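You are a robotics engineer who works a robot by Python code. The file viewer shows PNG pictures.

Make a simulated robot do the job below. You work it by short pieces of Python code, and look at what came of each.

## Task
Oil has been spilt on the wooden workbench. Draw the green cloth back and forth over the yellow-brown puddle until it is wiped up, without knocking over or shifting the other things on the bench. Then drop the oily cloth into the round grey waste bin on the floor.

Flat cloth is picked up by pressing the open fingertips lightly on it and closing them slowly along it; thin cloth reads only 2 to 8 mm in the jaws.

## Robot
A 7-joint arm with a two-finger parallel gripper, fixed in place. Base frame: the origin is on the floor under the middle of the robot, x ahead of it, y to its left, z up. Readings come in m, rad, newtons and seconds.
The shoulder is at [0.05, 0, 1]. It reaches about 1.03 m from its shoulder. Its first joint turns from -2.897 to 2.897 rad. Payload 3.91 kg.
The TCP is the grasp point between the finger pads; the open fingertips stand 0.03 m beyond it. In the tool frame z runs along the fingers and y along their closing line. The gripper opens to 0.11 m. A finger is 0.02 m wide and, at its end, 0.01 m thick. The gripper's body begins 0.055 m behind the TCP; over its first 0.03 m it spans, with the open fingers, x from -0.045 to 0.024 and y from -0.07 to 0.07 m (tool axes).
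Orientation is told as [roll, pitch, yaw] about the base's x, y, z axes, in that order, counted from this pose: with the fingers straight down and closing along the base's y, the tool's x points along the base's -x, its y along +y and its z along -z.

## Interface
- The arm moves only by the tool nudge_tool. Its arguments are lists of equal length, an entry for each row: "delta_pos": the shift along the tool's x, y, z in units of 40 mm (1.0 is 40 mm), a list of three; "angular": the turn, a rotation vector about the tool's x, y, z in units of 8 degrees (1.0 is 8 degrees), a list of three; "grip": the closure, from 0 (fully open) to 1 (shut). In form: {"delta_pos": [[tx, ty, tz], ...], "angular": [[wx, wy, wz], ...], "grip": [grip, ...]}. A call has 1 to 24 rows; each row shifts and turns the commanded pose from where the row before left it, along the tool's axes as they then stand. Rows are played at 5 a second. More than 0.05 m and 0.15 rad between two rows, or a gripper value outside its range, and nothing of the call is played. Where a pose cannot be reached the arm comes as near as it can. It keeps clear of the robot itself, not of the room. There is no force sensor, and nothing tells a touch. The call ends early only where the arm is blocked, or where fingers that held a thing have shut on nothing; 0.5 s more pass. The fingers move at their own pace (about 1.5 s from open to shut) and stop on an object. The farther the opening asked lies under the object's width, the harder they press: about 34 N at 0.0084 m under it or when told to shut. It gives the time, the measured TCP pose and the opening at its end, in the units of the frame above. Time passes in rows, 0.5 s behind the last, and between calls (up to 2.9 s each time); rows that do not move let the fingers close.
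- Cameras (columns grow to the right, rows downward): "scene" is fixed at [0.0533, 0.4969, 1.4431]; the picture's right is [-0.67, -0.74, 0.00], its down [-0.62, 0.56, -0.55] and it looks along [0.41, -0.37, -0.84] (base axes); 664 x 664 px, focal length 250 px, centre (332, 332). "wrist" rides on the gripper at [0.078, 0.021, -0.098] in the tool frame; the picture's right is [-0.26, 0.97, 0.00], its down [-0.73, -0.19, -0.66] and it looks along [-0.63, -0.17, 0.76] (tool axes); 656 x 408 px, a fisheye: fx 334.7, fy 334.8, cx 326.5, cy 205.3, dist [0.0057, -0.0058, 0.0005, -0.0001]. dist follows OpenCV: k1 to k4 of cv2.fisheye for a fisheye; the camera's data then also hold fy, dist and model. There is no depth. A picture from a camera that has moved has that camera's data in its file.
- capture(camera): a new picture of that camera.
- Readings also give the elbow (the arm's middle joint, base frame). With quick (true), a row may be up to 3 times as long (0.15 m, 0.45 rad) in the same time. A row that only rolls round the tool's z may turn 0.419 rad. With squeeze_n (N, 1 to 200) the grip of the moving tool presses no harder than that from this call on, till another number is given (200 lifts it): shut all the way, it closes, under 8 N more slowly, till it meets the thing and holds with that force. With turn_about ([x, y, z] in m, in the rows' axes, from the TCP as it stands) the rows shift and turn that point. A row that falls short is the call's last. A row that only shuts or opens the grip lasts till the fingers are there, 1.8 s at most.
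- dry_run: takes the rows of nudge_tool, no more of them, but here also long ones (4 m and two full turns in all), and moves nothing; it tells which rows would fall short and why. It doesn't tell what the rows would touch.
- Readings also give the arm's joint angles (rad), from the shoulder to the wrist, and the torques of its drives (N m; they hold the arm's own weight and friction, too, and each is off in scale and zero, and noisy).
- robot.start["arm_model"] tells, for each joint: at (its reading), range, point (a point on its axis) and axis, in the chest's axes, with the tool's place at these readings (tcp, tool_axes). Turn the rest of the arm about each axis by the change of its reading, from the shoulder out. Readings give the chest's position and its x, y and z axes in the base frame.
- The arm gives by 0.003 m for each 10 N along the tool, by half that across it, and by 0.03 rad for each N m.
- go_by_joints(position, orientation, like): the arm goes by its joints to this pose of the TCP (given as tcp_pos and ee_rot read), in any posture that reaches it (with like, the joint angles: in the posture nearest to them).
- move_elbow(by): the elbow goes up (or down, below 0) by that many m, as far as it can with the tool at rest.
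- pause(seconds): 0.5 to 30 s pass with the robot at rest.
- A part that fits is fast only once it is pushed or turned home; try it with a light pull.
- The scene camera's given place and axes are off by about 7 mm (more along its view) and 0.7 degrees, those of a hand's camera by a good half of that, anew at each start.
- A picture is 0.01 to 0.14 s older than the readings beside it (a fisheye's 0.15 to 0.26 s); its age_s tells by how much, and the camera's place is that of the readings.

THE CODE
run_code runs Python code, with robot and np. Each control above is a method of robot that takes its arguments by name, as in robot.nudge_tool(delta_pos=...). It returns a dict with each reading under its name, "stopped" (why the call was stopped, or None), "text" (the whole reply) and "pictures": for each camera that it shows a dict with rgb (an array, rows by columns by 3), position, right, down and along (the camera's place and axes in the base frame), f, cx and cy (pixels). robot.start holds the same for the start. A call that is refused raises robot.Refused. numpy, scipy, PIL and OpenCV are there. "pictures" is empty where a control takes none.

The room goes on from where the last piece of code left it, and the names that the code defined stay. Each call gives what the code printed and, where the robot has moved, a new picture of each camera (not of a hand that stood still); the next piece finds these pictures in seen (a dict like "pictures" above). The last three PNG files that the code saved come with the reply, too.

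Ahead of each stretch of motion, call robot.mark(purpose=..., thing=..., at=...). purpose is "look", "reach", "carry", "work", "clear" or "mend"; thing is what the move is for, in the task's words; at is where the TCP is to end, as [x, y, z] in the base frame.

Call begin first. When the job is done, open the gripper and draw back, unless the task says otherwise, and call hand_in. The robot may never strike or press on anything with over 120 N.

Request:
begin()

```text
The code runs in /workdir/runs/start0.
t: 0.0
tcp_pos: [0.3706, 0.4907, 1.0992]
ee_rot: [0.0, 0.0, 0.0]
finger_gap: 0.1101
joint angles: [-0.988, 0.377, 0.005, 1.473, -0.002, 1.293, 0.991]
joint torques: [0.63, -14.57, -0.59, -14.92, 0.2, 0.3, -0.15]
elbow: [0.1555, 0.158, 1.3733]
chest position: [-0.0001, 0.0005, 0.9991]
chest axes: [[1.0, 0.0004, 0.0], [-0.0004, 1.0, -0.0001], [0.0, 0.0001, 1.0]]
at 0 s; pictures: scene, wrist
```

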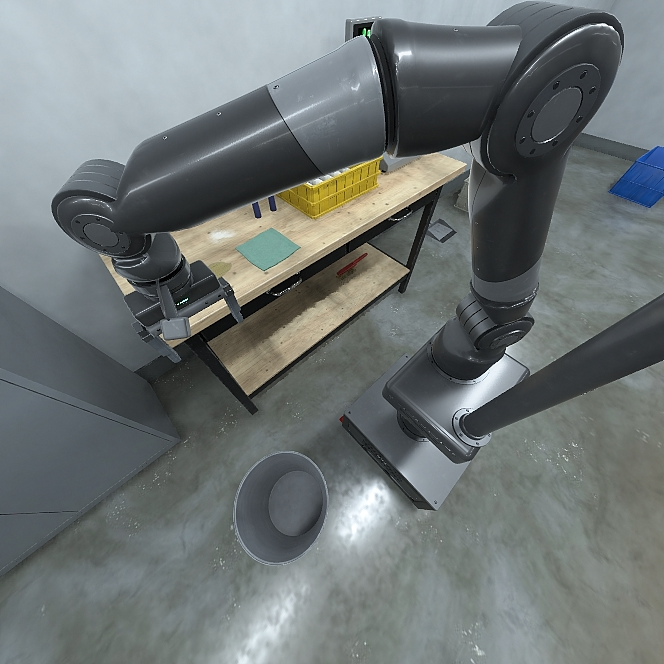

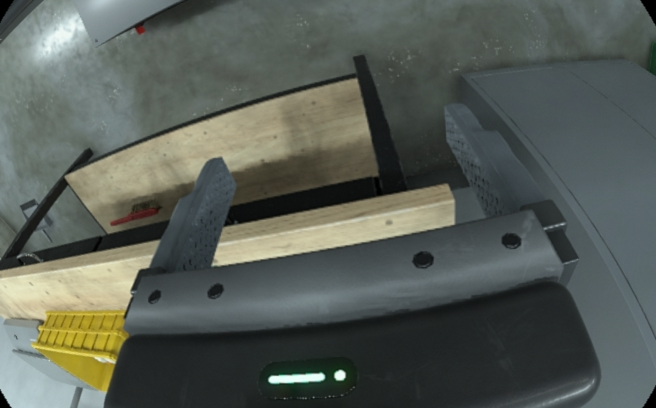

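```python
s=robot.start
for k,v in s.items():
    if k!='pictures': print(k, v)
for c,p in s['pictures'].items():
    print(c,{k:v for k,v in p.items() if k!='rgb'}, p['rgb'].shape)
from PIL import Image
im=Image.fromarray(s['pictures']['scene']['rgb'])
im.crop((90,130,400,380)).resize((1240,1000),Image.LANCZOS).save('a.png')
im.crop((200,400,400,600)).resize((800,800),Image.LANCZOS).save('b.png')
Image.fromarray(s['pictures']['wrist']['rgb']).resize((1312,816),Image.LANCZOS).save('c.png')
```

```text
stopped None
text t: 0.0
tcp_pos: [0.3706, 0.4907, 1.0992]
ee_rot: [0.0, 0.0, 0.0]
finger_gap: 0.1101
joint angles: [-0.988, 0.377, 0.005, 1.473, -0.002, 1.293, 0.991]
joint torques: [0.63, -14.57, -0.59, -14.92, 0.2, 0.3, -0.15]
elbow: [0.1555, 0.158, 1.3733]
chest position: [-0.0001, 0.0005, 0.9991]
chest axes: [[1.0, 0.0004, 0.0], [-0.0004, 1.0, -0.0001], [0.0, 0.0001, 1.0]]
t 0.0
tcp_pos [0.3706, 0.4907, 1.0992]
ee_rot [0.0, 0.0, 0.0]
finger_gap 0.1101
joint angles [-0.988, 0.377, 0.005, 1.473, -0.002, 1.293, 0.991]
joint torques [0.63, -14.57, -0.59, -14.92, 0.2, 0.3, -0.15]
elbow [0.1555, 0.158, 1.3733]
chest position [-0.0001, 0.0005, 0.9991]
chest axes [[1.0, 0.0004, 0.0], [-0.0004, 1.0, -0.0001], [0.0, 0.0001, 1.0]]
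arm_model {'at': [-0.98751, 0.37647, 0.00471, 1.47236, -0.00192, 1.29259, 0.99205], 'range': [[-2.86234, 2.86234], [-1.46608, 2.05949], [-2.56563, 2.56563], [0.03491, 2.56563], [-2.86234, 2.86234], [-2.00713, 2.00713], [-3.00197, 3.00197]], 'point': [[0.05, -0.0001, -0.1798], [0.05, -0.0001, 0.0002], [0.0755, 0.0386, 0.1174], [0.1551, 0.1596, 0.3763], [0.2284, 0.2718, 0.3792], [0.3714, 0.4908, 0.3046], [0.3714, 0.4908, 0.2346]], 'axis': [[0.0, 0.0001, -1.0], [-0.8347, 0.5508, 0.0], [0.2025, 0.3068, 0.93], [-0.8371, 0.5471, 0.0018], [0.5257, 0.8052, -0.2745], [-0.8374, 0.5466, 0.0], [0.0001, 0.0001, -1.0]], 'slides': [False, False, False, False, False, False, False], 'tcp': [0.3714, 0.4908, 0.0996], 'tool_axes': [[-1.0, -0.0005, -0.0001], [-0.0005, 1.0, 0.0001], [0.0001, 0.0001, -1.0]]}
scene {'position': array([0.0533, 0.4969, 1.4431]), 'right': array([-0.6704, -0.742 ,  0.    ]), 'down': array([-0.6198,  0.5599, -0.5499]), 'along': array([ 0.408 , -0.3686, -0.8352]), 'f': 249.9, 'cx': 332.0, 'cy': 332.0, 'age_s': 0.039} (664, 664, 3)
wrist {'position': array([0.2945, 0.512 , 1.1984]), 'right': array([ 2.567e-01,  9.665e-01, -2.000e-04]), 'down': array([ 0.7306, -0.1938,  0.6546]), 'along': array([ 0.6327, -0.1682, -0.7559]), 'f': 334.7, 'cx': 326.5, 'cy': 205.3, 'fy': 334.8, 'dist': array([ 0.0057, -0.0058,  0.0005, -0.0001]), 'model': 'fisheye', 'age_s': 0.242} (408, 656, 3)
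at 0 s; pictures: a.png, b.png, c.png
```

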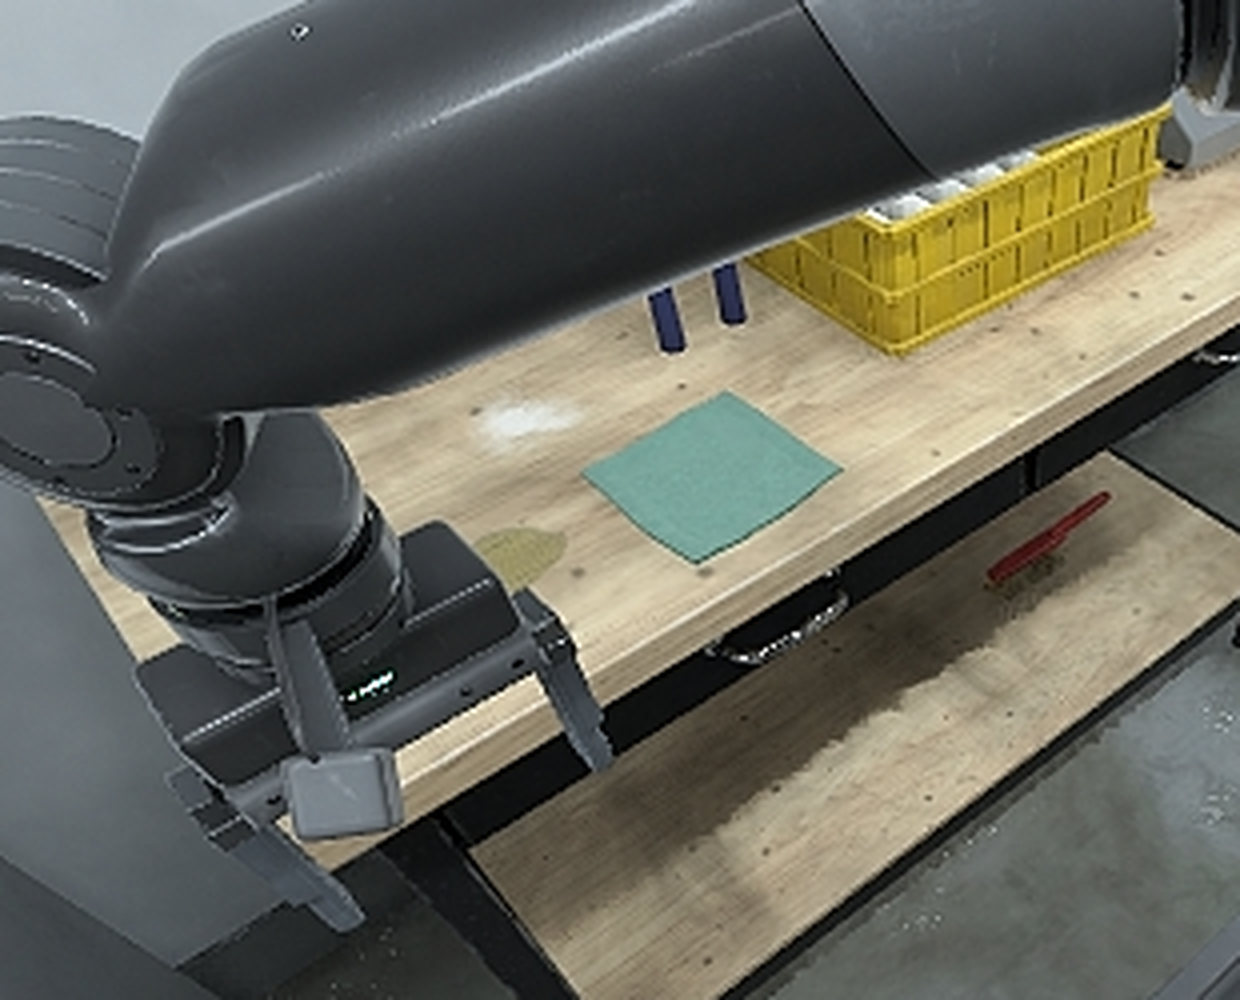

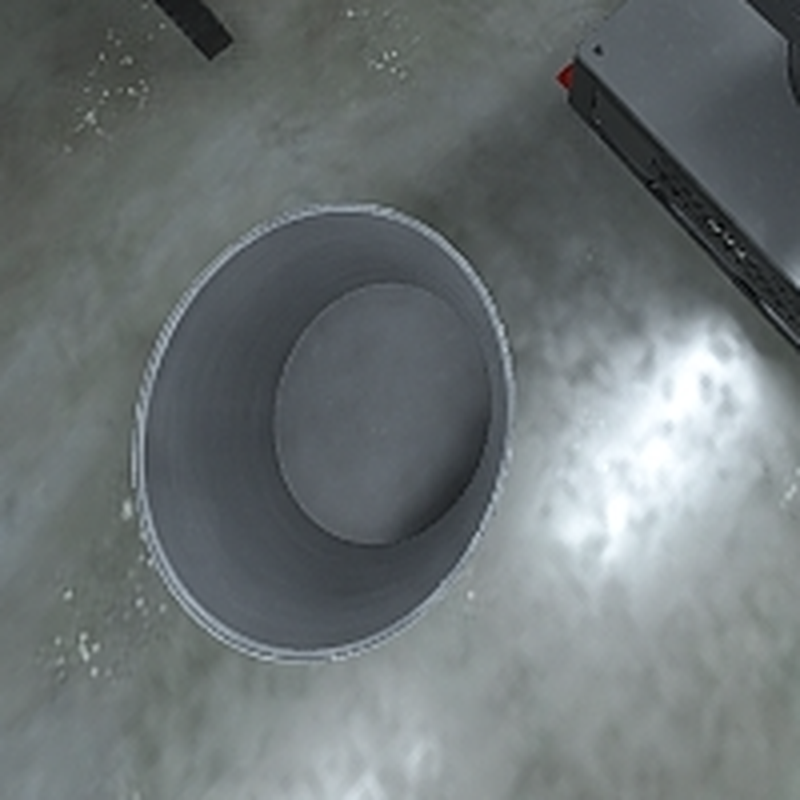

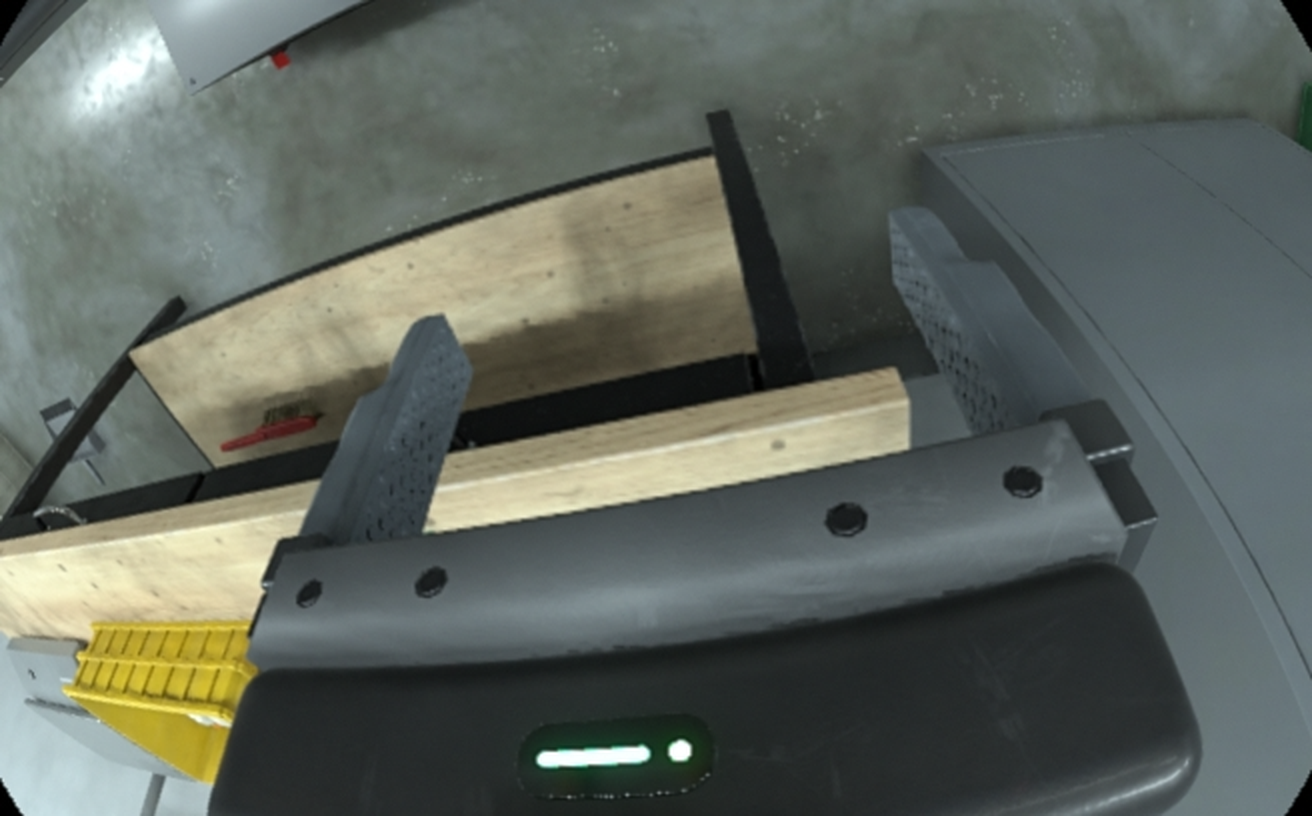

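```python
import cv2
from scipy.spatial.transform import Rotation as Rot
def ray(p,u,v):
    if p.get('model')=='fisheye':
        K=np.array([[p['f'],0,p['cx']],[0,p['fy'],p['cy']],[0,0,1.]])
        xd=(u-p['cx'])/p['f']; yd=(v-p['cy'])/p['fy']
        td=np.hypot(xd,yd); th=td; k=p['dist']
        for i in range(20):
            th=td/(1+k[0]*th**2+k[1]*th**4+k[2]*th**6+k[3]*th**8)
        d=np.array([xd/td*np.sin(th),yd/td*np.sin(th),np.cos(th)])
    else:
        d=np.array([(u-p['cx'])/p['f'],(v-p['cy'])/p['f'],1.])
    w=d[0]*np.array(p['right'])+d[1]*np.array(p['down'])+d[2]*np.array(p['along'])
    return np.array(p['position']),w/np.linalg.norm(w)
def onz(p,u,v,z):
    o,d=ray(p,u,v); return o+d*(z-o[2])/d[2]
def proj(p,X):
    X=np.asarray(X,float); d=X-np.array(p['position'])
    x=d@np.array(p['right']);y=d@np.array(p['down']);z=d@np.array(p['along'])
    if p.get('model')=='fisheye':
        r=np.hypot(x,y); th=np.arctan2(r,z);k=p['dist']
        td=th*(1+k[0]*th**2+k[1]*th**4+k[2]*th**6+k[3]*th**8)
        return np.stack([p['cx']+p['f']*td*x/r,p['cy']+p['fy']*td*y/r],-1)
    return np.stack([p['cx']+p['f']*x/z,p['cy']+p['f']*y/z],-1)
def tri(obs):
    A=np.zeros((3,3));b=np.zeros(3);rs=[]
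    for p,u,v in obs:
        o,d=ray(p,u,v);M=np.eye(3)-np.outer(d,d);A+=M;b+=M@o;rs.append((o,M))
    X=np.linalg.solve(A,b)
    return X.round(4),[round(float(np.linalg.norm(M@(X-o))),4) for o,M in rs]
S0=s['pictures']['scene'];W0=s['pictures']['wrist']
sc=lambda x,y:(90+x/4-0.375,130+y/4-0.375)
print('leg',tri([(S0,254,411),(W0,359,56)]))
print('crate far',tri([(S0,*sc(1155,225)),(W0,46.5,312.5)]))
print('corner bottom',tri([(S0,*sc(332,870)),(W0,448,184)]))
print('shelf corner',tri([(S0,410,270),(W0,65,176)]))
print('brush',tri([(S0,*sc(1108,496)),(W0,111,223)]))
print('knot',tri([(S0,*sc(1187,297)),(W0,31,284)]))
print('knot2',tri([(S0,*sc(1134,294)),(W0,46.5,292.5)]))
print('knot3',tri([(S0,*sc(935,453)),(W0,109,270.5)]))
for z in (0.75,0.8,0.85,0.9):
    print(z,[onz(S0,*sc(*q),z).round(3)[:2] for q in [(583,471),(726,391),(843,468),(697,563),(520,555),(672,350),(733,322),(897,355)]])
    print('  edge scene',[onz(S0,*sc(*q),z).round(3)[:2] for q in [(420,770),(620,655),(1000,420),(1230,295)]])
    print('  edge wrist',[onz(W0,q[0]/2,q[1]/2,z).round(3)[:2] for q in [(907,402),(700,437),(450,484),(280,511),(10,555)]])
```

```text
leg (array([0.6039, 0.5433, 0.1261]), [0.0058, 0.0058])
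crate far (array([ 0.7189, -0.3675,  0.9067]), [0.0057, 0.0057])
corner bottom (array([0.4905, 0.5729, 0.9679]), [0.0004, 0.0004])
shelf corner (array([ 0.6292, -0.7193,  0.2846]), [0.0086, 0.0086])
brush (array([ 0.8591, -0.532 ,  0.3809]), [0.0089, 0.0089])
knot (array([ 0.6093, -0.2932,  0.903 ]), [0.007, 0.007])
knot2 (array([ 0.6415, -0.2528,  0.9066]), [0.0081, 0.0081])
knot3 (array([0.5919, 0.0458, 0.908 ]), [0.0053, 0.0053])
0.75 [array([0.99 , 0.207]), array([1.005, 0.013]), array([ 0.808, -0.002]), array([0.79 , 0.195]), array([0.918, 0.32 ]), array([1.115, 0.015]), array([ 1.115, -0.073]), array([ 0.928, -0.177])]
  edge scene [array([0.736, 0.512]), array([0.735, 0.316]), array([ 0.755, -0.183]), array([ 0.747, -0.57 ])]
  edge wrist [array([0.72 , 0.641]), array([0.712, 0.446]), array([0.712, 0.187]), array([ 0.708, -0.049]), array([ 0.707, -0.859])]
0.8 [array([0.922, 0.228]), array([0.936, 0.048]), array([0.753, 0.034]), array([0.737, 0.217]), array([0.856, 0.333]), array([1.039, 0.05 ]), array([ 1.039, -0.032]), array([ 0.865, -0.129])]
  edge scene [array([0.687, 0.51 ]), array([0.686, 0.329]), array([ 0.705, -0.134]), array([ 0.697, -0.493])]
  edge wrist [array([0.672, 0.626]), array([0.665, 0.453]), array([0.666, 0.223]), array([0.662, 0.013]), array([ 0.661, -0.706])]
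0.85 [array([0.855, 0.249]), array([0.868, 0.083]), array([0.699, 0.07 ]), array([0.684, 0.239]), array([0.793, 0.345]), array([0.962, 0.084]), array([0.962, 0.009]), array([ 0.802, -0.08 ])]
  edge scene [array([0.637, 0.509]), array([0.637, 0.342]), array([ 0.654, -0.085]), array([ 0.647, -0.416])]
  edge wrist [array([0.625, 0.612]), array([0.619, 0.461]), array([0.619, 0.26 ]), array([0.616, 0.076]), array([ 0.615, -0.553])]
0.9 [array([0.787, 0.27 ]), array([0.799, 0.118]), array([0.644, 0.106]), array([0.631, 0.261]), array([0.731, 0.358]), array([0.885, 0.119]), array([0.886, 0.05 ]), array([ 0.739, -0.032])]
  edge scene [array([0.588, 0.508]), array([0.588, 0.355]), array([ 0.604, -0.036]), array([ 0.597, -0.339])]
  edge wrist [array([0.577, 0.598]), array([0.572, 0.468]), array([0.573, 0.296]), array([0.57 , 0.139]), array([ 0.569, -0.4  ])]
at 0 s; pictures: none, as the robot has not moved
```

```python
R0=np.diag([-1.,1.,-1.])
def Rof(rpy): return Rot.from_euler('xyz',rpy).as_matrix()@R0
cmd={'p':np.array(s['tcp_pos'],float),'R':Rof([0,0,0]),'g':0.0}
def rows_from(poses,start=None):
    p=(start or cmd)['p'].copy();R=(start or cmd)['R'].copy()
    dp=[];an=[];gr=[]
    for P,RR,g in poses:
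        dp.append((R.T@(P-p)/0.04).tolist())
        an.append((Rot.from_matrix(R.T@RR).as_rotvec()/np.radians(8)).tolist())
        gr.append(float(g));p=np.array(P,float);R=RR
    return dict(delta_pos=dp,angular=an,grip=gr)
def line(P,rpy=None,g=None,n=None,step=0.04,start=None):
    st=start or cmd
    P=np.array(P,float);R1=st['R'] if rpy is None else Rof(rpy);g1=st['g'] if g is None else g
    rv=Rot.from_matrix(st['R'].T@R1).as_rotvec()
    if n is None: n=max(2,int(np.ceil(max(np.linalg.norm(P-st['p'])/step,np.linalg.norm(rv)/0.13)*1.5)))
    out=[]
    for i in range(1,n+1):
        t=i/n;a=3*t*t-2*t**3
        out.append((st['p']+a*(P-st['p']),st['R']@Rot.from_rotvec(a*rv).as_matrix(),st['g']+t*(g1-st['g'])))
    return out
log=[]
def show(r):
    print({k:r[k] for k in ('t','stopped','tcp_pos','ee_rot','finger_gap','joint angles','joint torques','elbow')})
def play(poses,**kw):
    r=robot.nudge_tool(**rows_from(poses),**kw)
    cmd['p'],cmd['R'],cmd['g']=np.array(poses[-1][0]),poses[-1][1],poses[-1][2]
    log.append((dict(cmd),r));show(r);print('cmd',cmd['p'].round(4))
    return r
tgt=[0.645,0.21,1.07]
ps=line(tgt,[0,0,np.radians(4)],g=0.2)
print(len(ps),robot.dry_run(**rows_from(ps))['text'])
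robot.mark(purpose='reach',thing='green cloth',at=tgt)
r=play(ps)
```

```text
15 every row is in reach
{'t': 3.5, 'stopped': None, 'tcp_pos': [0.6456, 0.2096, 1.0702], 'ee_rot': [-0.001, 0.001, 0.067], 'finger_gap': 0.088, 'joint angles': [-0.419, 0.503, -0.12, 1.354, 0.059, 1.29, 0.229], 'joint torques': [0.4, -16.92, -1.17, -14.63, 0.09, 0.23, -0.1], 'elbow': [0.2689, 0.0905, 1.3473]}
cmd [0.645 0.21  1.07 ]
at 4 s; pictures: scene, wrist
```

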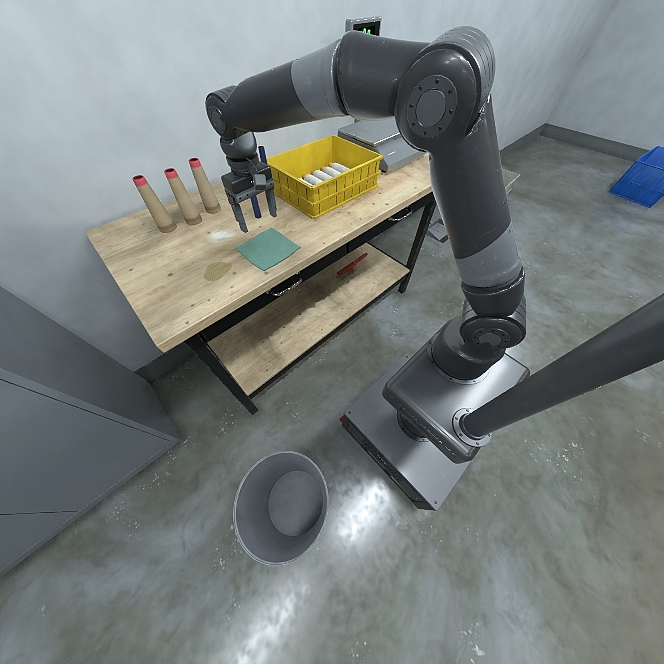

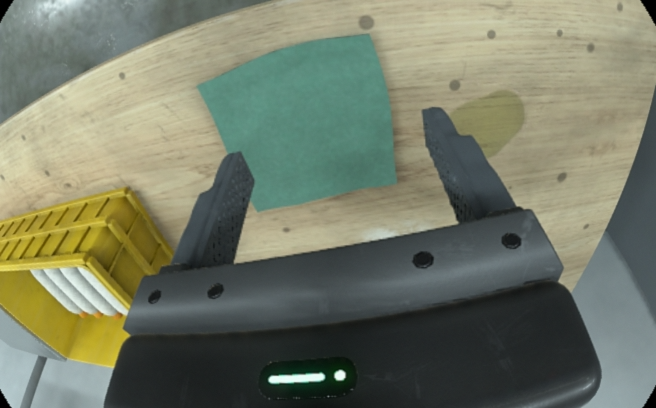

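```python
def avgcap(cam,n=6):
    ps=[robot.capture(camera=cam)['pictures'][cam] for i in range(n)]
    p=dict(ps[-1]);p['rgb']=np.mean([q['rgb'] for q in ps],0).round().astype(np.uint8);return p
S1=avgcap('scene',4);W1=avgcap('wrist',4)
print({k:v for k,v in W1.items() if k!='rgb'})
Image.fromarray(S1['rgb']).crop((150,190,330,320)).resize((1440,1040),Image.BICUBIC).save('a.png')
Image.fromarray(W1['rgb']).crop((100,0,656,280)).resize((1668,840),Image.BICUBIC).save('b.png')
Image.fromarray(S1['rgb']).crop((70,110,400,370)).resize((1320,1040),Image.BICUBIC).save('c.png')
```

```text
{'position': array([0.5679, 0.225 , 1.1696]), 'right': array([ 1.936e-01,  9.811e-01, -6.000e-04]), 'down': array([ 0.742 , -0.146 ,  0.6544]), 'along': array([ 0.6419, -0.1271, -0.7562]), 'f': 334.7, 'cx': 326.5, 'cy': 205.3, 'fy': 334.8, 'dist': array([ 0.0057, -0.0058,  0.0005, -0.0001]), 'model': 'fisheye', 'age_s': 0.248}
at 4 s; pictures: a.png, b.png, c.png
```

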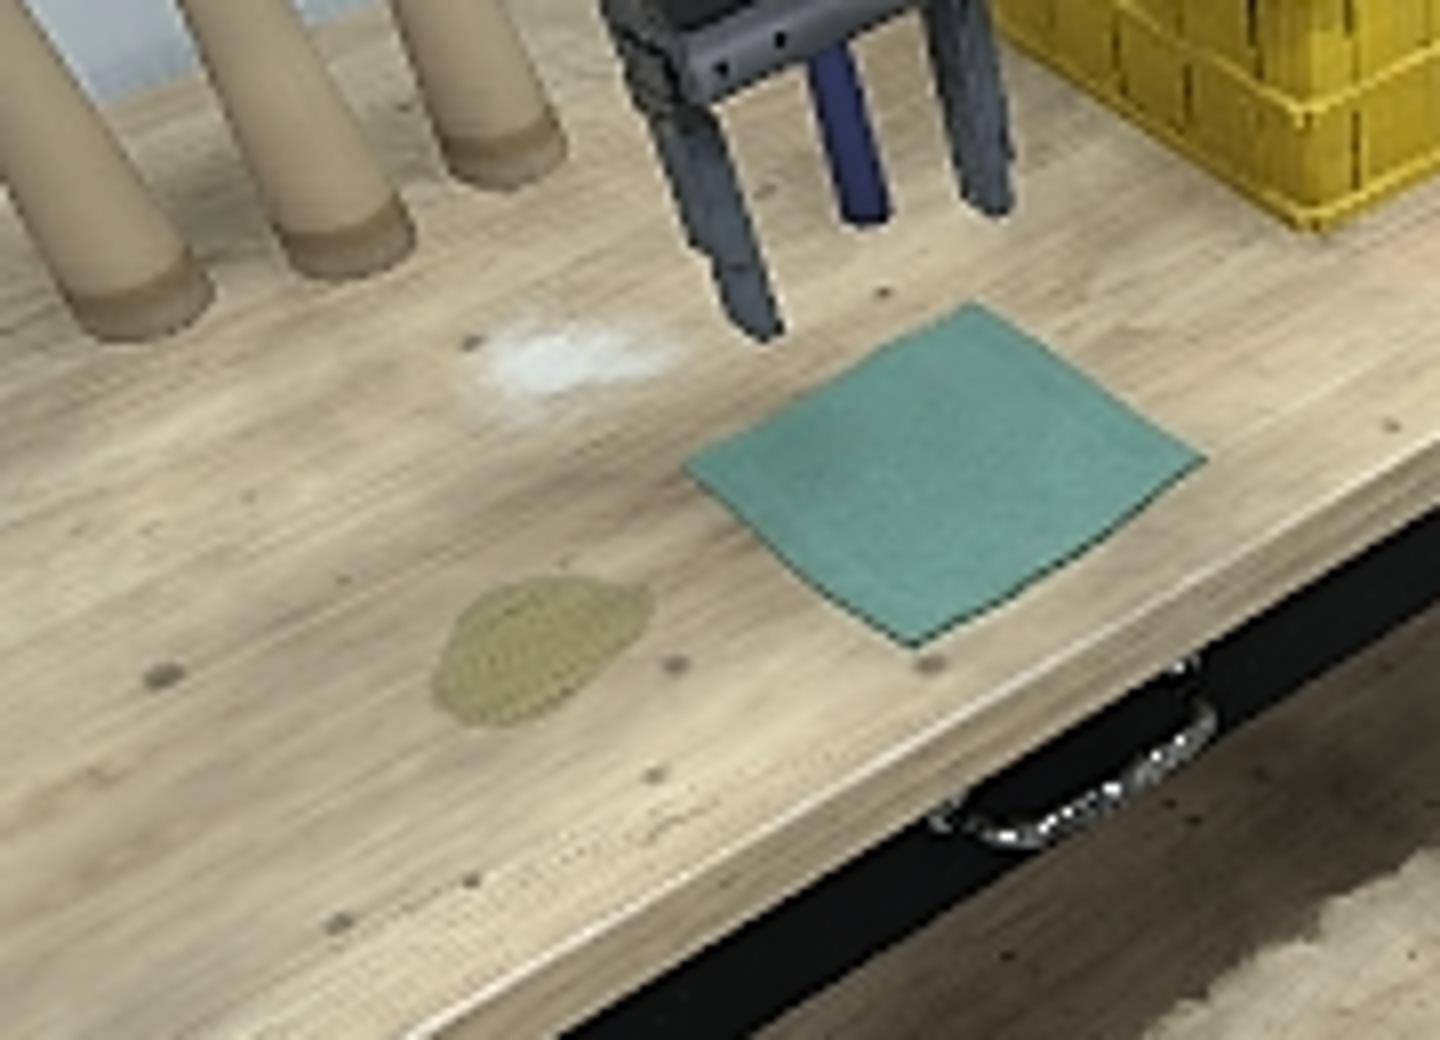

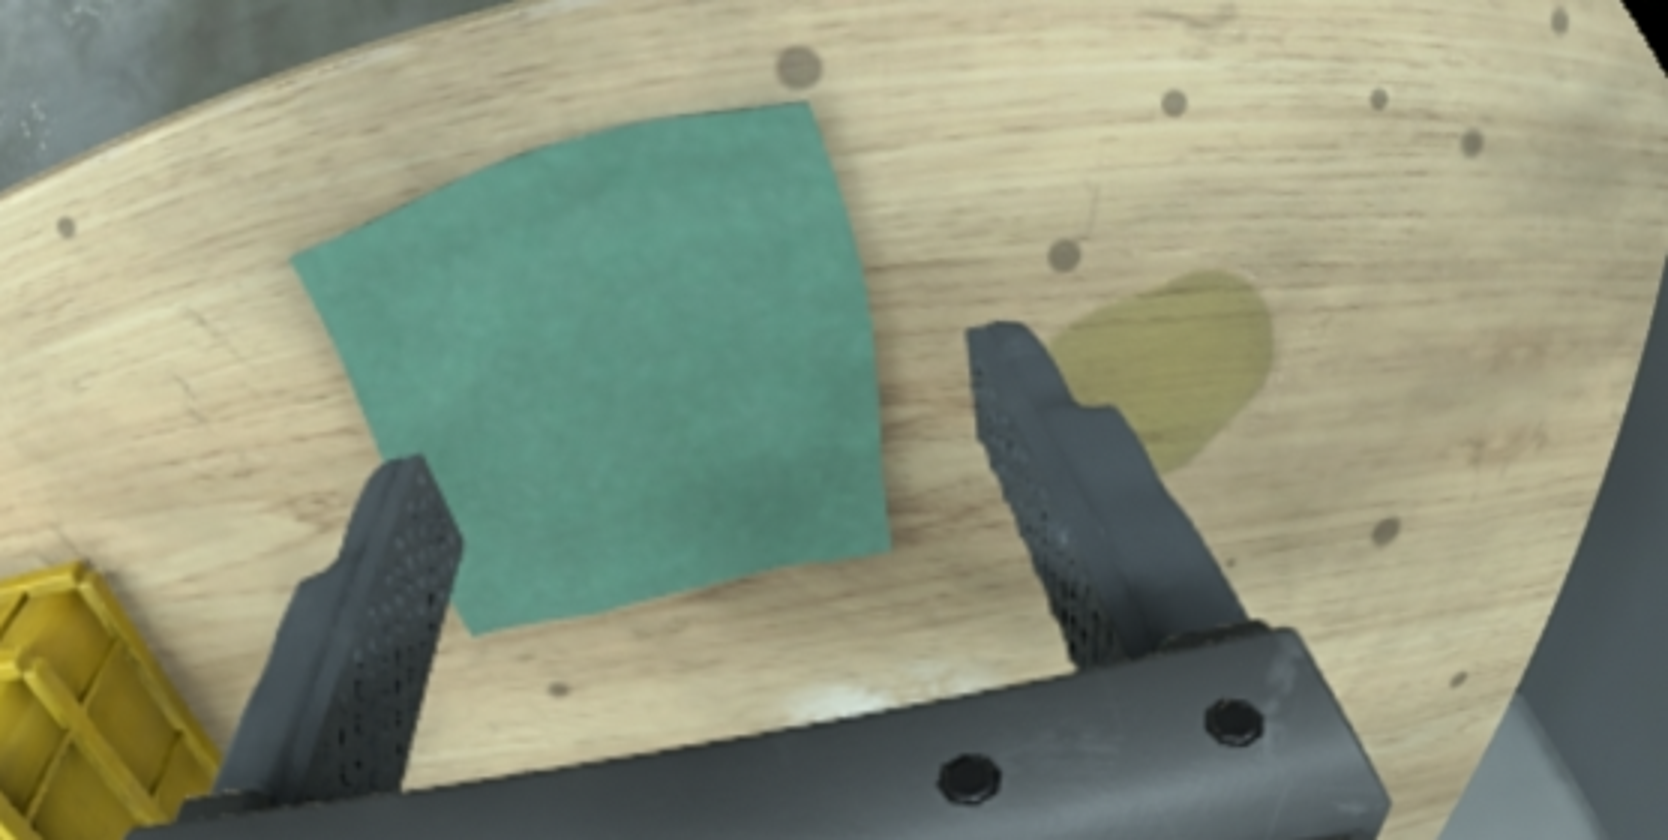

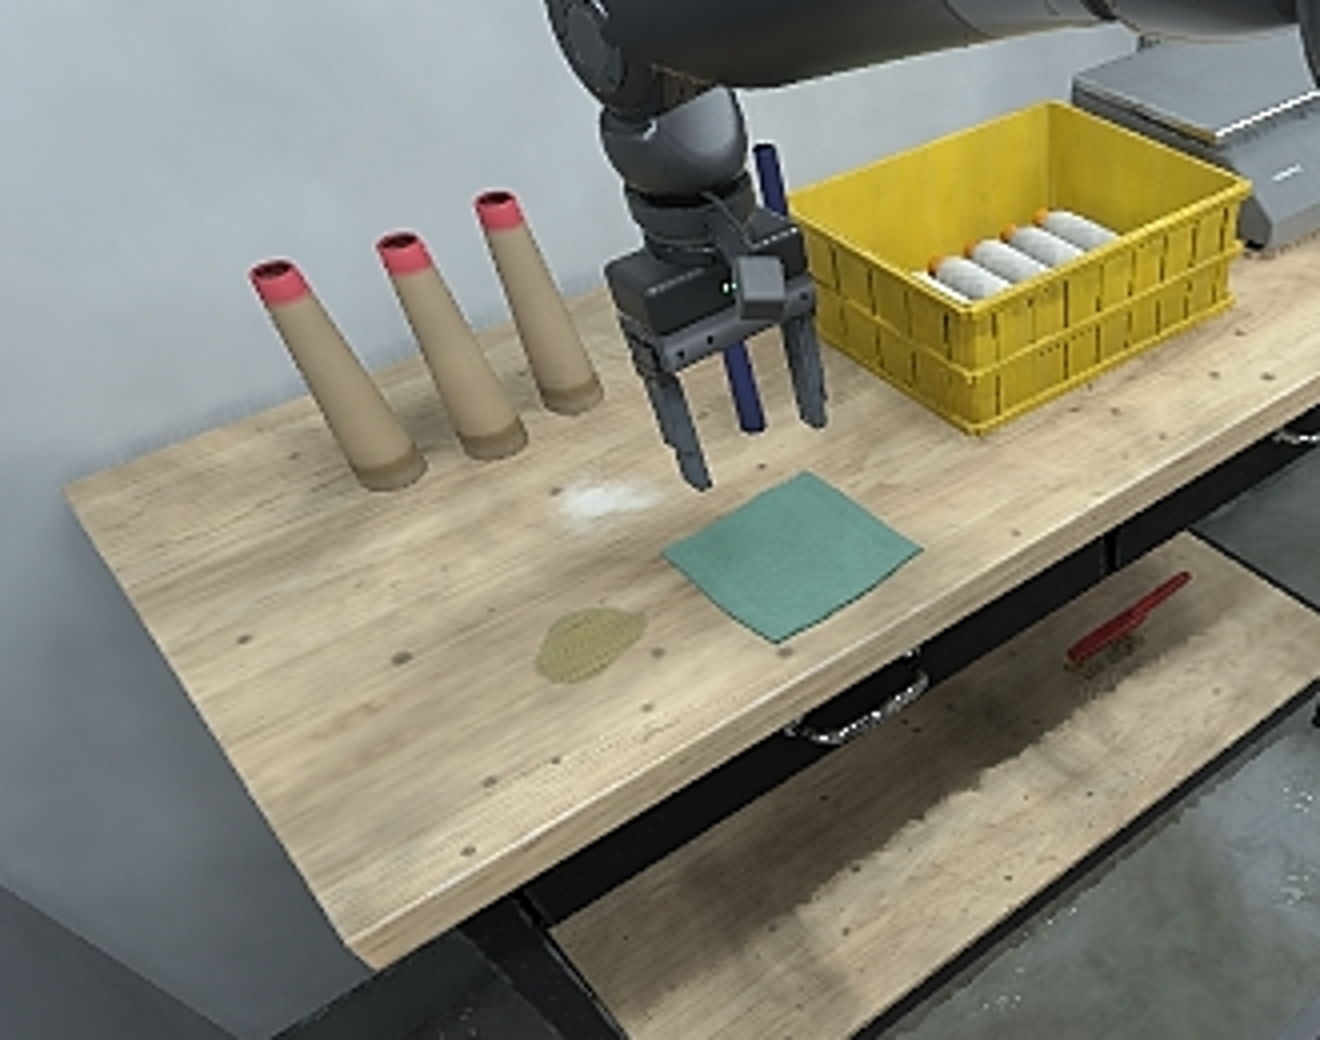

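```python
sa=lambda x,y:(150+x/8,190+y/8)   # pixel-edge coords
wb=lambda x,y:(100+x/3,y/3)
sc2=lambda x,y:(70+x/4,110+y/4)
M={'k1':(sa(930,664),wb(799,67)),'k2':(sa(676,664),wb(1064,256)),'k3':(sa(655,775),wb(1174,103)),'k4':(sa(472,881),wb(1379,99)),'k5':(sa(340,923),wb(1472,143)),
'k6':(sa(163,676),wb(1385,531)),'k7':(sa(883,293),wb(559,690)),'k8':(sa(1391,427),wb(66,227)),'k9':(sc2(469,851),wb(1560,20)),'k10':(sc2(244,639),wb(1458,680)),
'c1':(sa(681,466),wb(891,549)),'c2':(sa(973,300),wb(473,636)),'c3':(sa(1208,458),wb(291,260)),'c4':(sa(913,648),wb(808,101))}
for k,(a,b) in M.items(): print(k,tri([(S1,*a),(W1,*b)]))
print('k9 ww',tri([(W0,778/2,444/2),(W1,*M['k9'][1])]))
print('k8 ww',tri([(W0,218/2,541/2),(W1,*M['k8'][1])]))
# fingertips seen by scene camera
Rm=Rof(r['ee_rot']);P=np.array(r['tcp_pos'])
for sg in (1,-1):
    X=P+Rm@np.array([0,sg*(0.044+0.005),0.03]);print(X,(proj(S1,X)-[150,190])*8,(proj(W1,X)-[100,0])*3)
    for xx in (-.01,.01):
        X=P+Rm@np.array([xx,sg*(0.044),0.03]);print('   ',(proj(S1,X)-[150,190])*8,(proj(W1,X)-[100,0])*3)
```

```text
k1 (array([0.6231, 0.2525, 0.8893]), [0.0058, 0.0058])
k2 (array([0.6935, 0.3265, 0.8842]), [0.0056, 0.0056])
k3 (array([0.6449, 0.3634, 0.8857]), [0.0053, 0.0053])
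k4 (array([0.643 , 0.4401, 0.8859]), [0.0045, 0.0045])
k5 (array([0.6573, 0.4847, 0.8852]), [0.0042, 0.0042])
k6 (array([0.8296, 0.4819, 0.8798]), [0.0037, 0.0037])
k7 (array([0.8451, 0.1279, 0.8843]), [0.0081, 0.0081])
k8 (array([0.6052, 0.0316, 0.9013]), [0.0044, 0.0044])
k9 (array([0.6077, 0.5225, 0.8873]), [0.0036, 0.0036])
k10 (array([0.9406, 0.5681, 0.878 ]), [0.0023, 0.0023])
c1 (array([0.8024, 0.2625, 0.8806]), [0.0059, 0.0059])
c2 (array([0.7935, 0.1107, 0.901 ]), [0.0072, 0.0072])
c3 (array([0.6405, 0.1008, 0.9006]), [0.0053, 0.0053])
c4 (array([0.6329, 0.2533, 0.8911]), [0.0059, 0.0059])
k9 ww (array([0.604 , 0.5149, 0.8889]), [0.0017, 0.0017])
k8 ww (array([0.6078, 0.0143, 0.8845]), [0.0004, 0.0004])
[0.64229148 0.25845809 1.04015103] [800.56049028 302.98974193] [998.2778272  384.03452789]
    [795.17680192 283.94135556] [972.61787075 445.96207876]
    [830.87902737 309.09640623] [958.7488353 330.7591509]
[0.64885267 0.16067803 1.04024903] [1030.27760717  181.42899738] [387.71530585 522.28288093]
    [1001.17387655  176.00992391] [438.99595729 562.46742853]
    [1037.36389229  198.72793831] [389.58164664 465.04191488]
at 4 s; pictures: none, as the robot has not moved
```

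```python
from scipy.optimize import least_squares
def blob(p,u,v,rad=4):
    g=p['rgb'].astype(float).sum(2)
    for it in range(3):
        x0,y0=int(round(u-.5)),int(round(v-.5));R_=rad+2
        yy,xx=np.mgrid[max(0,y0-R_):min(g.shape[0],y0+R_+1),max(0,x0-R_):min(g.shape[1],x0+R_+1)]
        d=np.hypot(xx+.5-u,yy+.5-v);pa=g[yy,xx]
        bg=np.median(pa[(d>rad)]);mn=pa[d<=rad].min()
        w=np.clip(bg-pa-0.35*(bg-mn),0,None)*(d<=rad+.5)
        u=((xx+.5)*w).sum()/w.sum();v=((yy+.5)*w).sum()/w.sum()
    return u,v
views={'S':(S1,None),'W0':(W0,(np.array(s['tcp_pos']),Rof(s['ee_rot']))),'W1':(W1,(np.array(r['tcp_pos']),Rof(r['ee_rot'])))}
obs=[]
radW={'k1':10,'k2':7,'k3':6,'k6':6}
for k,(a,b) in M.items():
    if k[0]=='k':
        a=blob(S1,*a,3);b=blob(W1,*b,radW.get(k,5))
    obs+= [(k,'S',a),(k,'W1',b)]
obs+=[('k9','W0',blob(W0,389,222,4)),('k8','W0',blob(W0,109,270.5,2)),
('k11','W0',blob(W0,31,284,2)),('k11','S',blob(S1,*sc2(1268,377),2)),('k12','W0',blob(W0,46.5,292.5,2)),('k12','S',blob(S1,*sc2(1214,374),2))]
Image.fromarray(W1['rgb']).crop((0,100,200,300)).resize((1000,1000),Image.BICUBIC).save('a.png')
Image.fromarray(S0['rgb']).crop((110,250,260,380)).resize((1200,1040),Image.BICUBIC).save('b.png')
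Image.fromarray(S1['rgb']).crop((200,150,300,250)).resize((1000,1000),Image.BICUBIC).save('c.png')
```

```text
at 4 s; pictures: a.png, b.png, c.png
```

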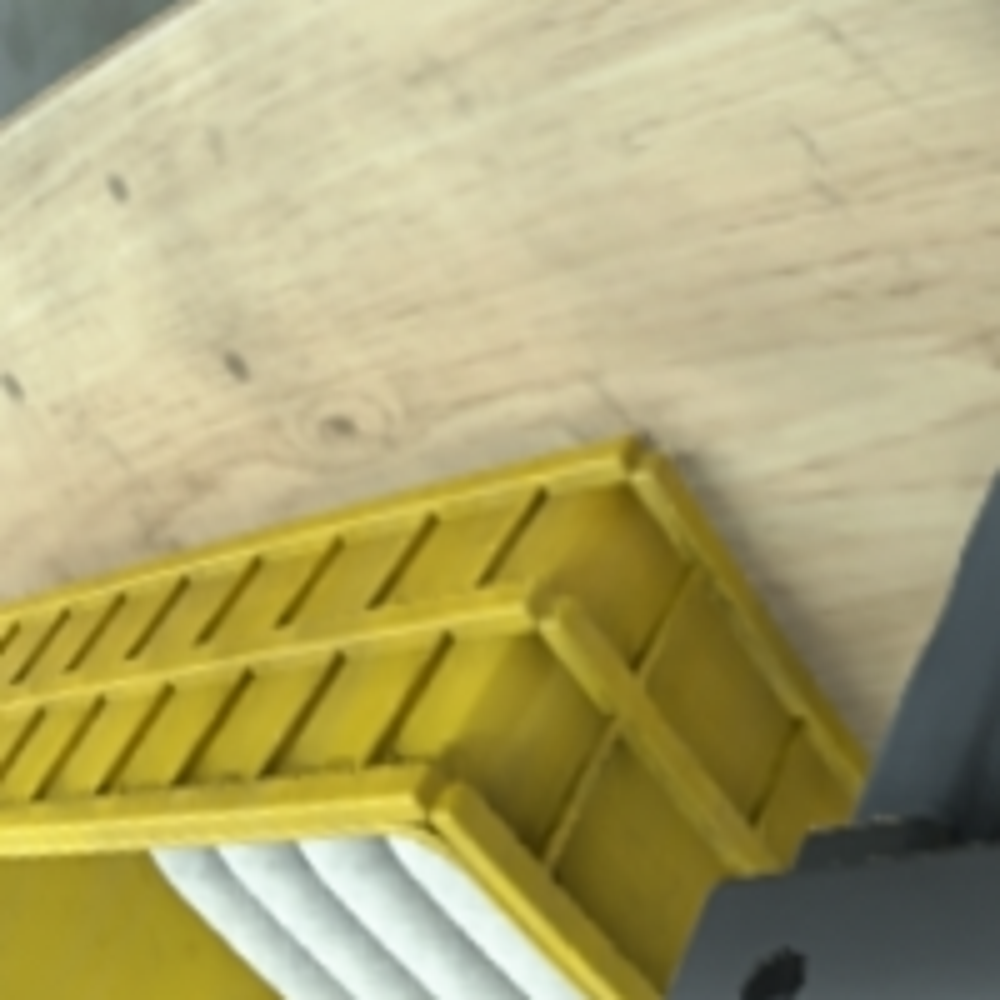

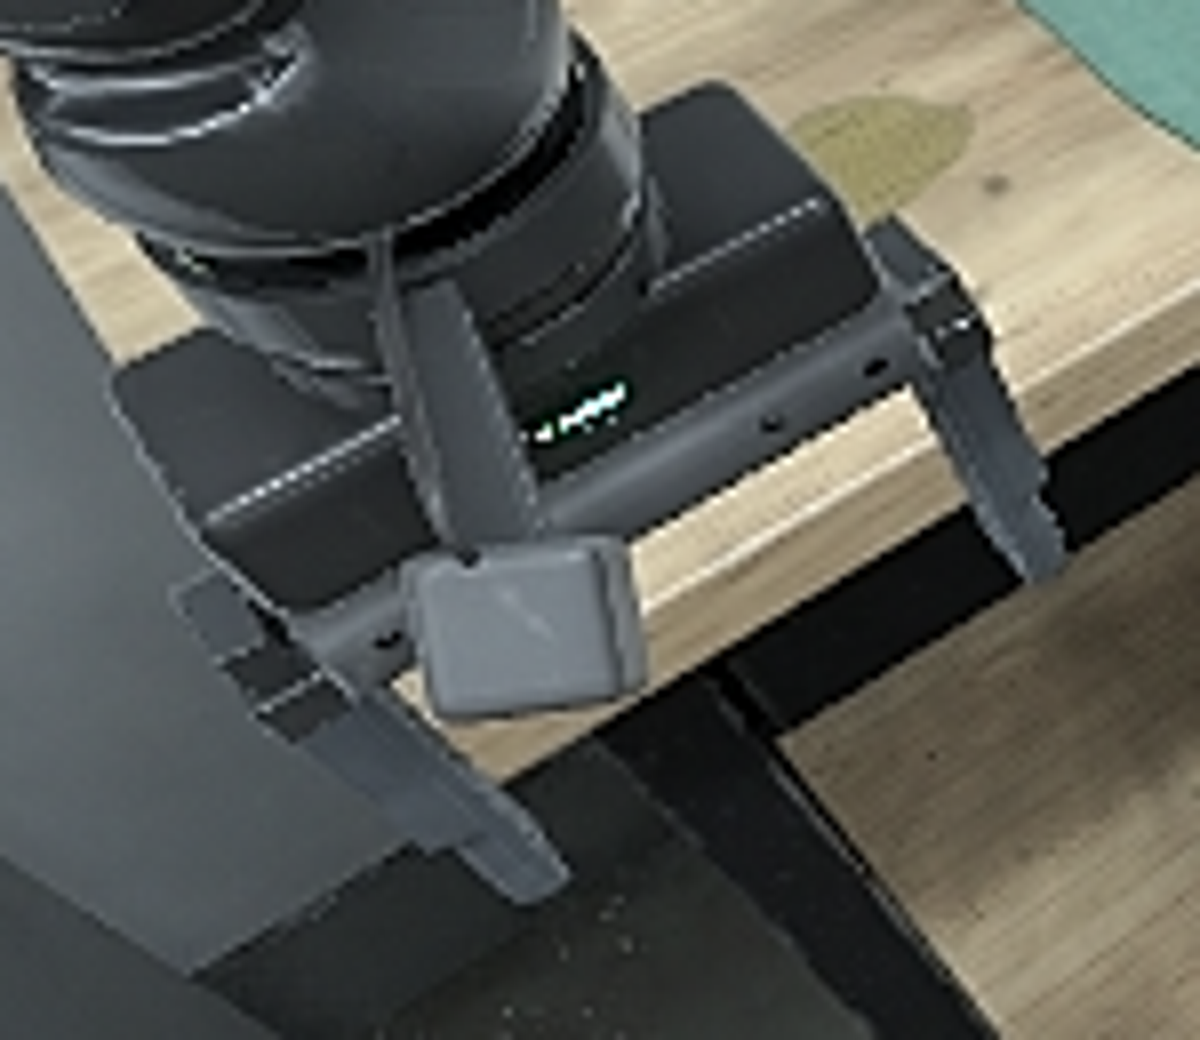

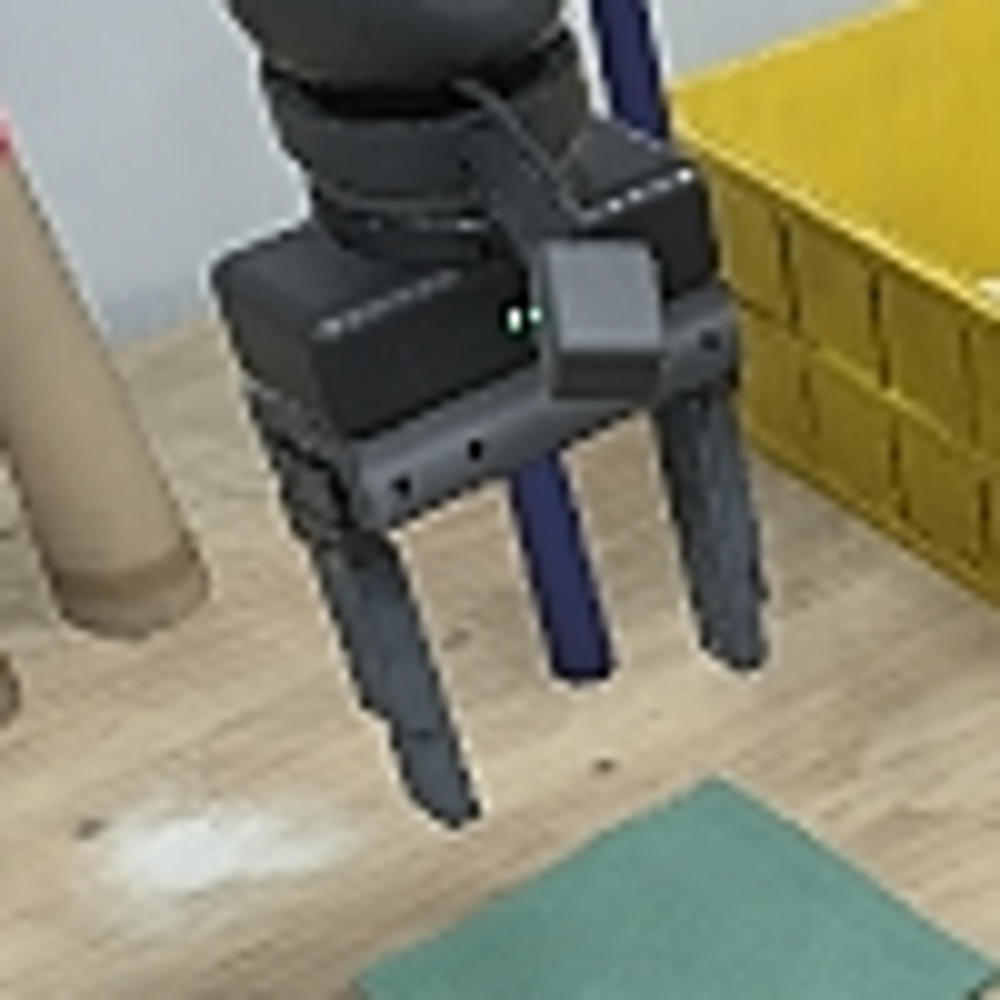

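```python
obs+=[('k13','W1',blob(W1,23.5,137.4,3)),('k13','S',blob(S1,*sc2(1161,436),2)),('k14','W1',blob(W1,47,173.4,3)),('k14','S',blob(S1,*sc2(1115,410),2)),('k12','W1',(2.4,177.2))]
T0=views['W0'][1];T1=views['W1'][1]
b0=lambda x,y:(110+x/8,250+y/8); c1=lambda x,y:(200+x/10,150+y/10)
tobs=[('s1','W',None,(511.3,240.8)),('s2','W',None,(423.2,260)),('s3','W',None,(215.5,291.2)),('s4','W',None,(154.7,297)),('led','W',None,(340,375.2)),
('s1','S',T0,b0(388,640)),('s3','S',T0,b0(771,423)),('s4','S',T0,b0(875,367)),('led','S',T0,b0(543,433)),
('s1','S',T1,c1(402,486)),('s2','S',T1,c1(475,449)),('s4','S',T1,c1(710,342)),('led','S',T1,c1(516,320))]
def adj(p,d):
    q=dict(p);A=np.array([p['right'],p['down'],p['along']]).T
    q['position']=np.array(p['position'])+A@d[:3]
    B=A@Rot.from_rotvec(d[3:6]).as_matrix();q['right'],q['down'],q['along']=B.T;return q
def BA(verbose=True):
    names=sorted({o[0] for o in obs});wv=[v for v in views if v!='S']
    init=[]
    for n in names:
        o=[o for o in obs if o[0]==n][-1];init+=list(onz(views[o[1]][0],*o[2],0.885)[:2])
    x0=np.r_[np.zeros(12),0.885,0.024,-0.06,0.05,0.03,0.024,0.005,-0.09,np.zeros(6*len(wv)),init]
    off=20+6*len(wv)
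    def res(x):
        cams={'S':adj(S1,x[:6])}
        for i,v in enumerate(wv): cams[v]=adj(views[v][0],x[6:12]+x[20+6*i:26+6*i])
        out=[]
        for n,v,uv in obs:
            i=names.index(n);X=np.r_[x[off+2*i:off+2*i+2],x[12]+(0.003 if n[0]=='c' else 0)]
            out+=list((proj(cams[v],X)-uv)/((0.3 if v=='S' else 0.4)*(2.5 if n[0]=='c' else 1)))
        tp={'s1':[x[13],x[15],x[14]],'s2':[x[13],x[16],x[14]],'s3':[x[13],-x[16],x[14]],'s4':[x[13],-x[15],x[14]],'led':x[17:20]}
        Wc=adj(W1,x[6:12])
        for n,v,T,uv in tobs:
            if v=='W': out+=list((proj(Wc,T1[0]+T1[1]@np.array(tp[n]))-uv)/1.0)
            else: out+=list((proj(cams['S'],T[0]+T[1]@np.array(tp[n]))-uv)/0.5)
        out+=list(x[:3]/[.005,.005,.01])+list(x[3:6]/.009)+list(x[6:9]/[.003,.003,.005])+list(x[9:12]/.005)
        for i in range(len(wv)): out+=list(x[20+6*i:23+6*i]/.0004)+list(x[23+6*i:26+6*i]/.001)
        return np.array(out)
    sol=least_squares(res,x0,loss='soft_l1',f_scale=2,x_scale=0.01);x=sol.x
    C=np.linalg.inv(sol.jac.T@sol.jac)
    print('scene',x[:6].round(4),'wrist',x[6:12].round(4),'\nz',x[12].round(4),'+-',np.sqrt(C[12,12]).round(4),'tool',x[13:20].round(4),'rms',np.sqrt(np.mean(sol.fun**2)).round(2),'max',np.abs(sol.fun).max().round(2))
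    pts={n:x[off+2*i:off+2*i+2] for i,n in enumerate(names)}
    if verbose: print({n:v.round(4).tolist() for n,v in pts.items()})
    return x,pts
x,pts=BA()
def ortho(p,z,xr=(0.55,1.05),yr=(-0.05,0.6),res=0.0005,grid=True):
    xs=np.arange(xr[1],xr[0],-res);ys=np.arange(yr[1],yr[0],-res)
    Y,X=np.meshgrid(ys,xs);uv=proj(p,np.stack([X,Y,np.full_like(X,z)],-1))-0.5
    im=cv2.remap(p['rgb'],uv[...,0].astype(np.float32),uv[...,1].astype(np.float32),cv2.INTER_CUBIC)
    if grid:
        for gx in np.arange(np.ceil(xr[0]/.05)*.05,xr[1],.05):
            i=int(round((xr[1]-gx)/res));cv2.line(im,(0,i),(im.shape[1],i),(255,0,0),1);cv2.putText(im,'%.2f'%gx,(2,i-3),0,.5,(255,0,0),1)
        for gy in np.arange(np.ceil(yr[0]/.05)*.05,yr[1],.05):
            j=int(round((yr[1]-gy)/res));cv2.line(im,(j,0),(j,im.shape[0]),(255,0,0),1);cv2.putText(im,'%.2f'%gy,(j+2,14),0,.5,(255,0,0),1)
    return im
Image.fromarray(ortho(adj(S1,x[:6]),x[12])).save('a.png')
Image.fromarray(ortho(adj(W1,x[6:12]),x[12])).save('b.png')
```

```text
scene [0.004  0.002  0.0058 0.0075 0.0069 0.0082] wrist [-0.0008  0.0016  0.0009 -0.0059 -0.0022 -0.0044] 
z 0.8897 +- 0.0039 tool [ 0.0164 -0.0548  0.0459  0.0252  0.0177  0.0064 -0.0787] rms 0.91 max 9.17
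{'c1': [0.7907, 0.2551], 'c2': [0.8029, 0.0971], 'c3': [0.6454, 0.0881], 'c4': [0.6323, 0.2456], 'k1': [0.6234, 0.2446], 'k10': [0.9242, 0.5507], 'k11': [0.6237, -0.3353], 'k12': [0.6623, -0.2988], 'k13': [0.6243, -0.1838], 'k14': [0.6845, -0.1802], 'k2': [0.6898, 0.3179], 'k3': [0.6432, 0.3544], 'k4': [0.6418, 0.4298], 'k5': [0.655, 0.4734], 'k6': [0.8186, 0.4678], 'k7': [0.8397, 0.121], 'k8': [0.6108, 0.014], 'k9': [0.6077, 0.5117]}
at 4 s; pictures: a.png, b.png
```

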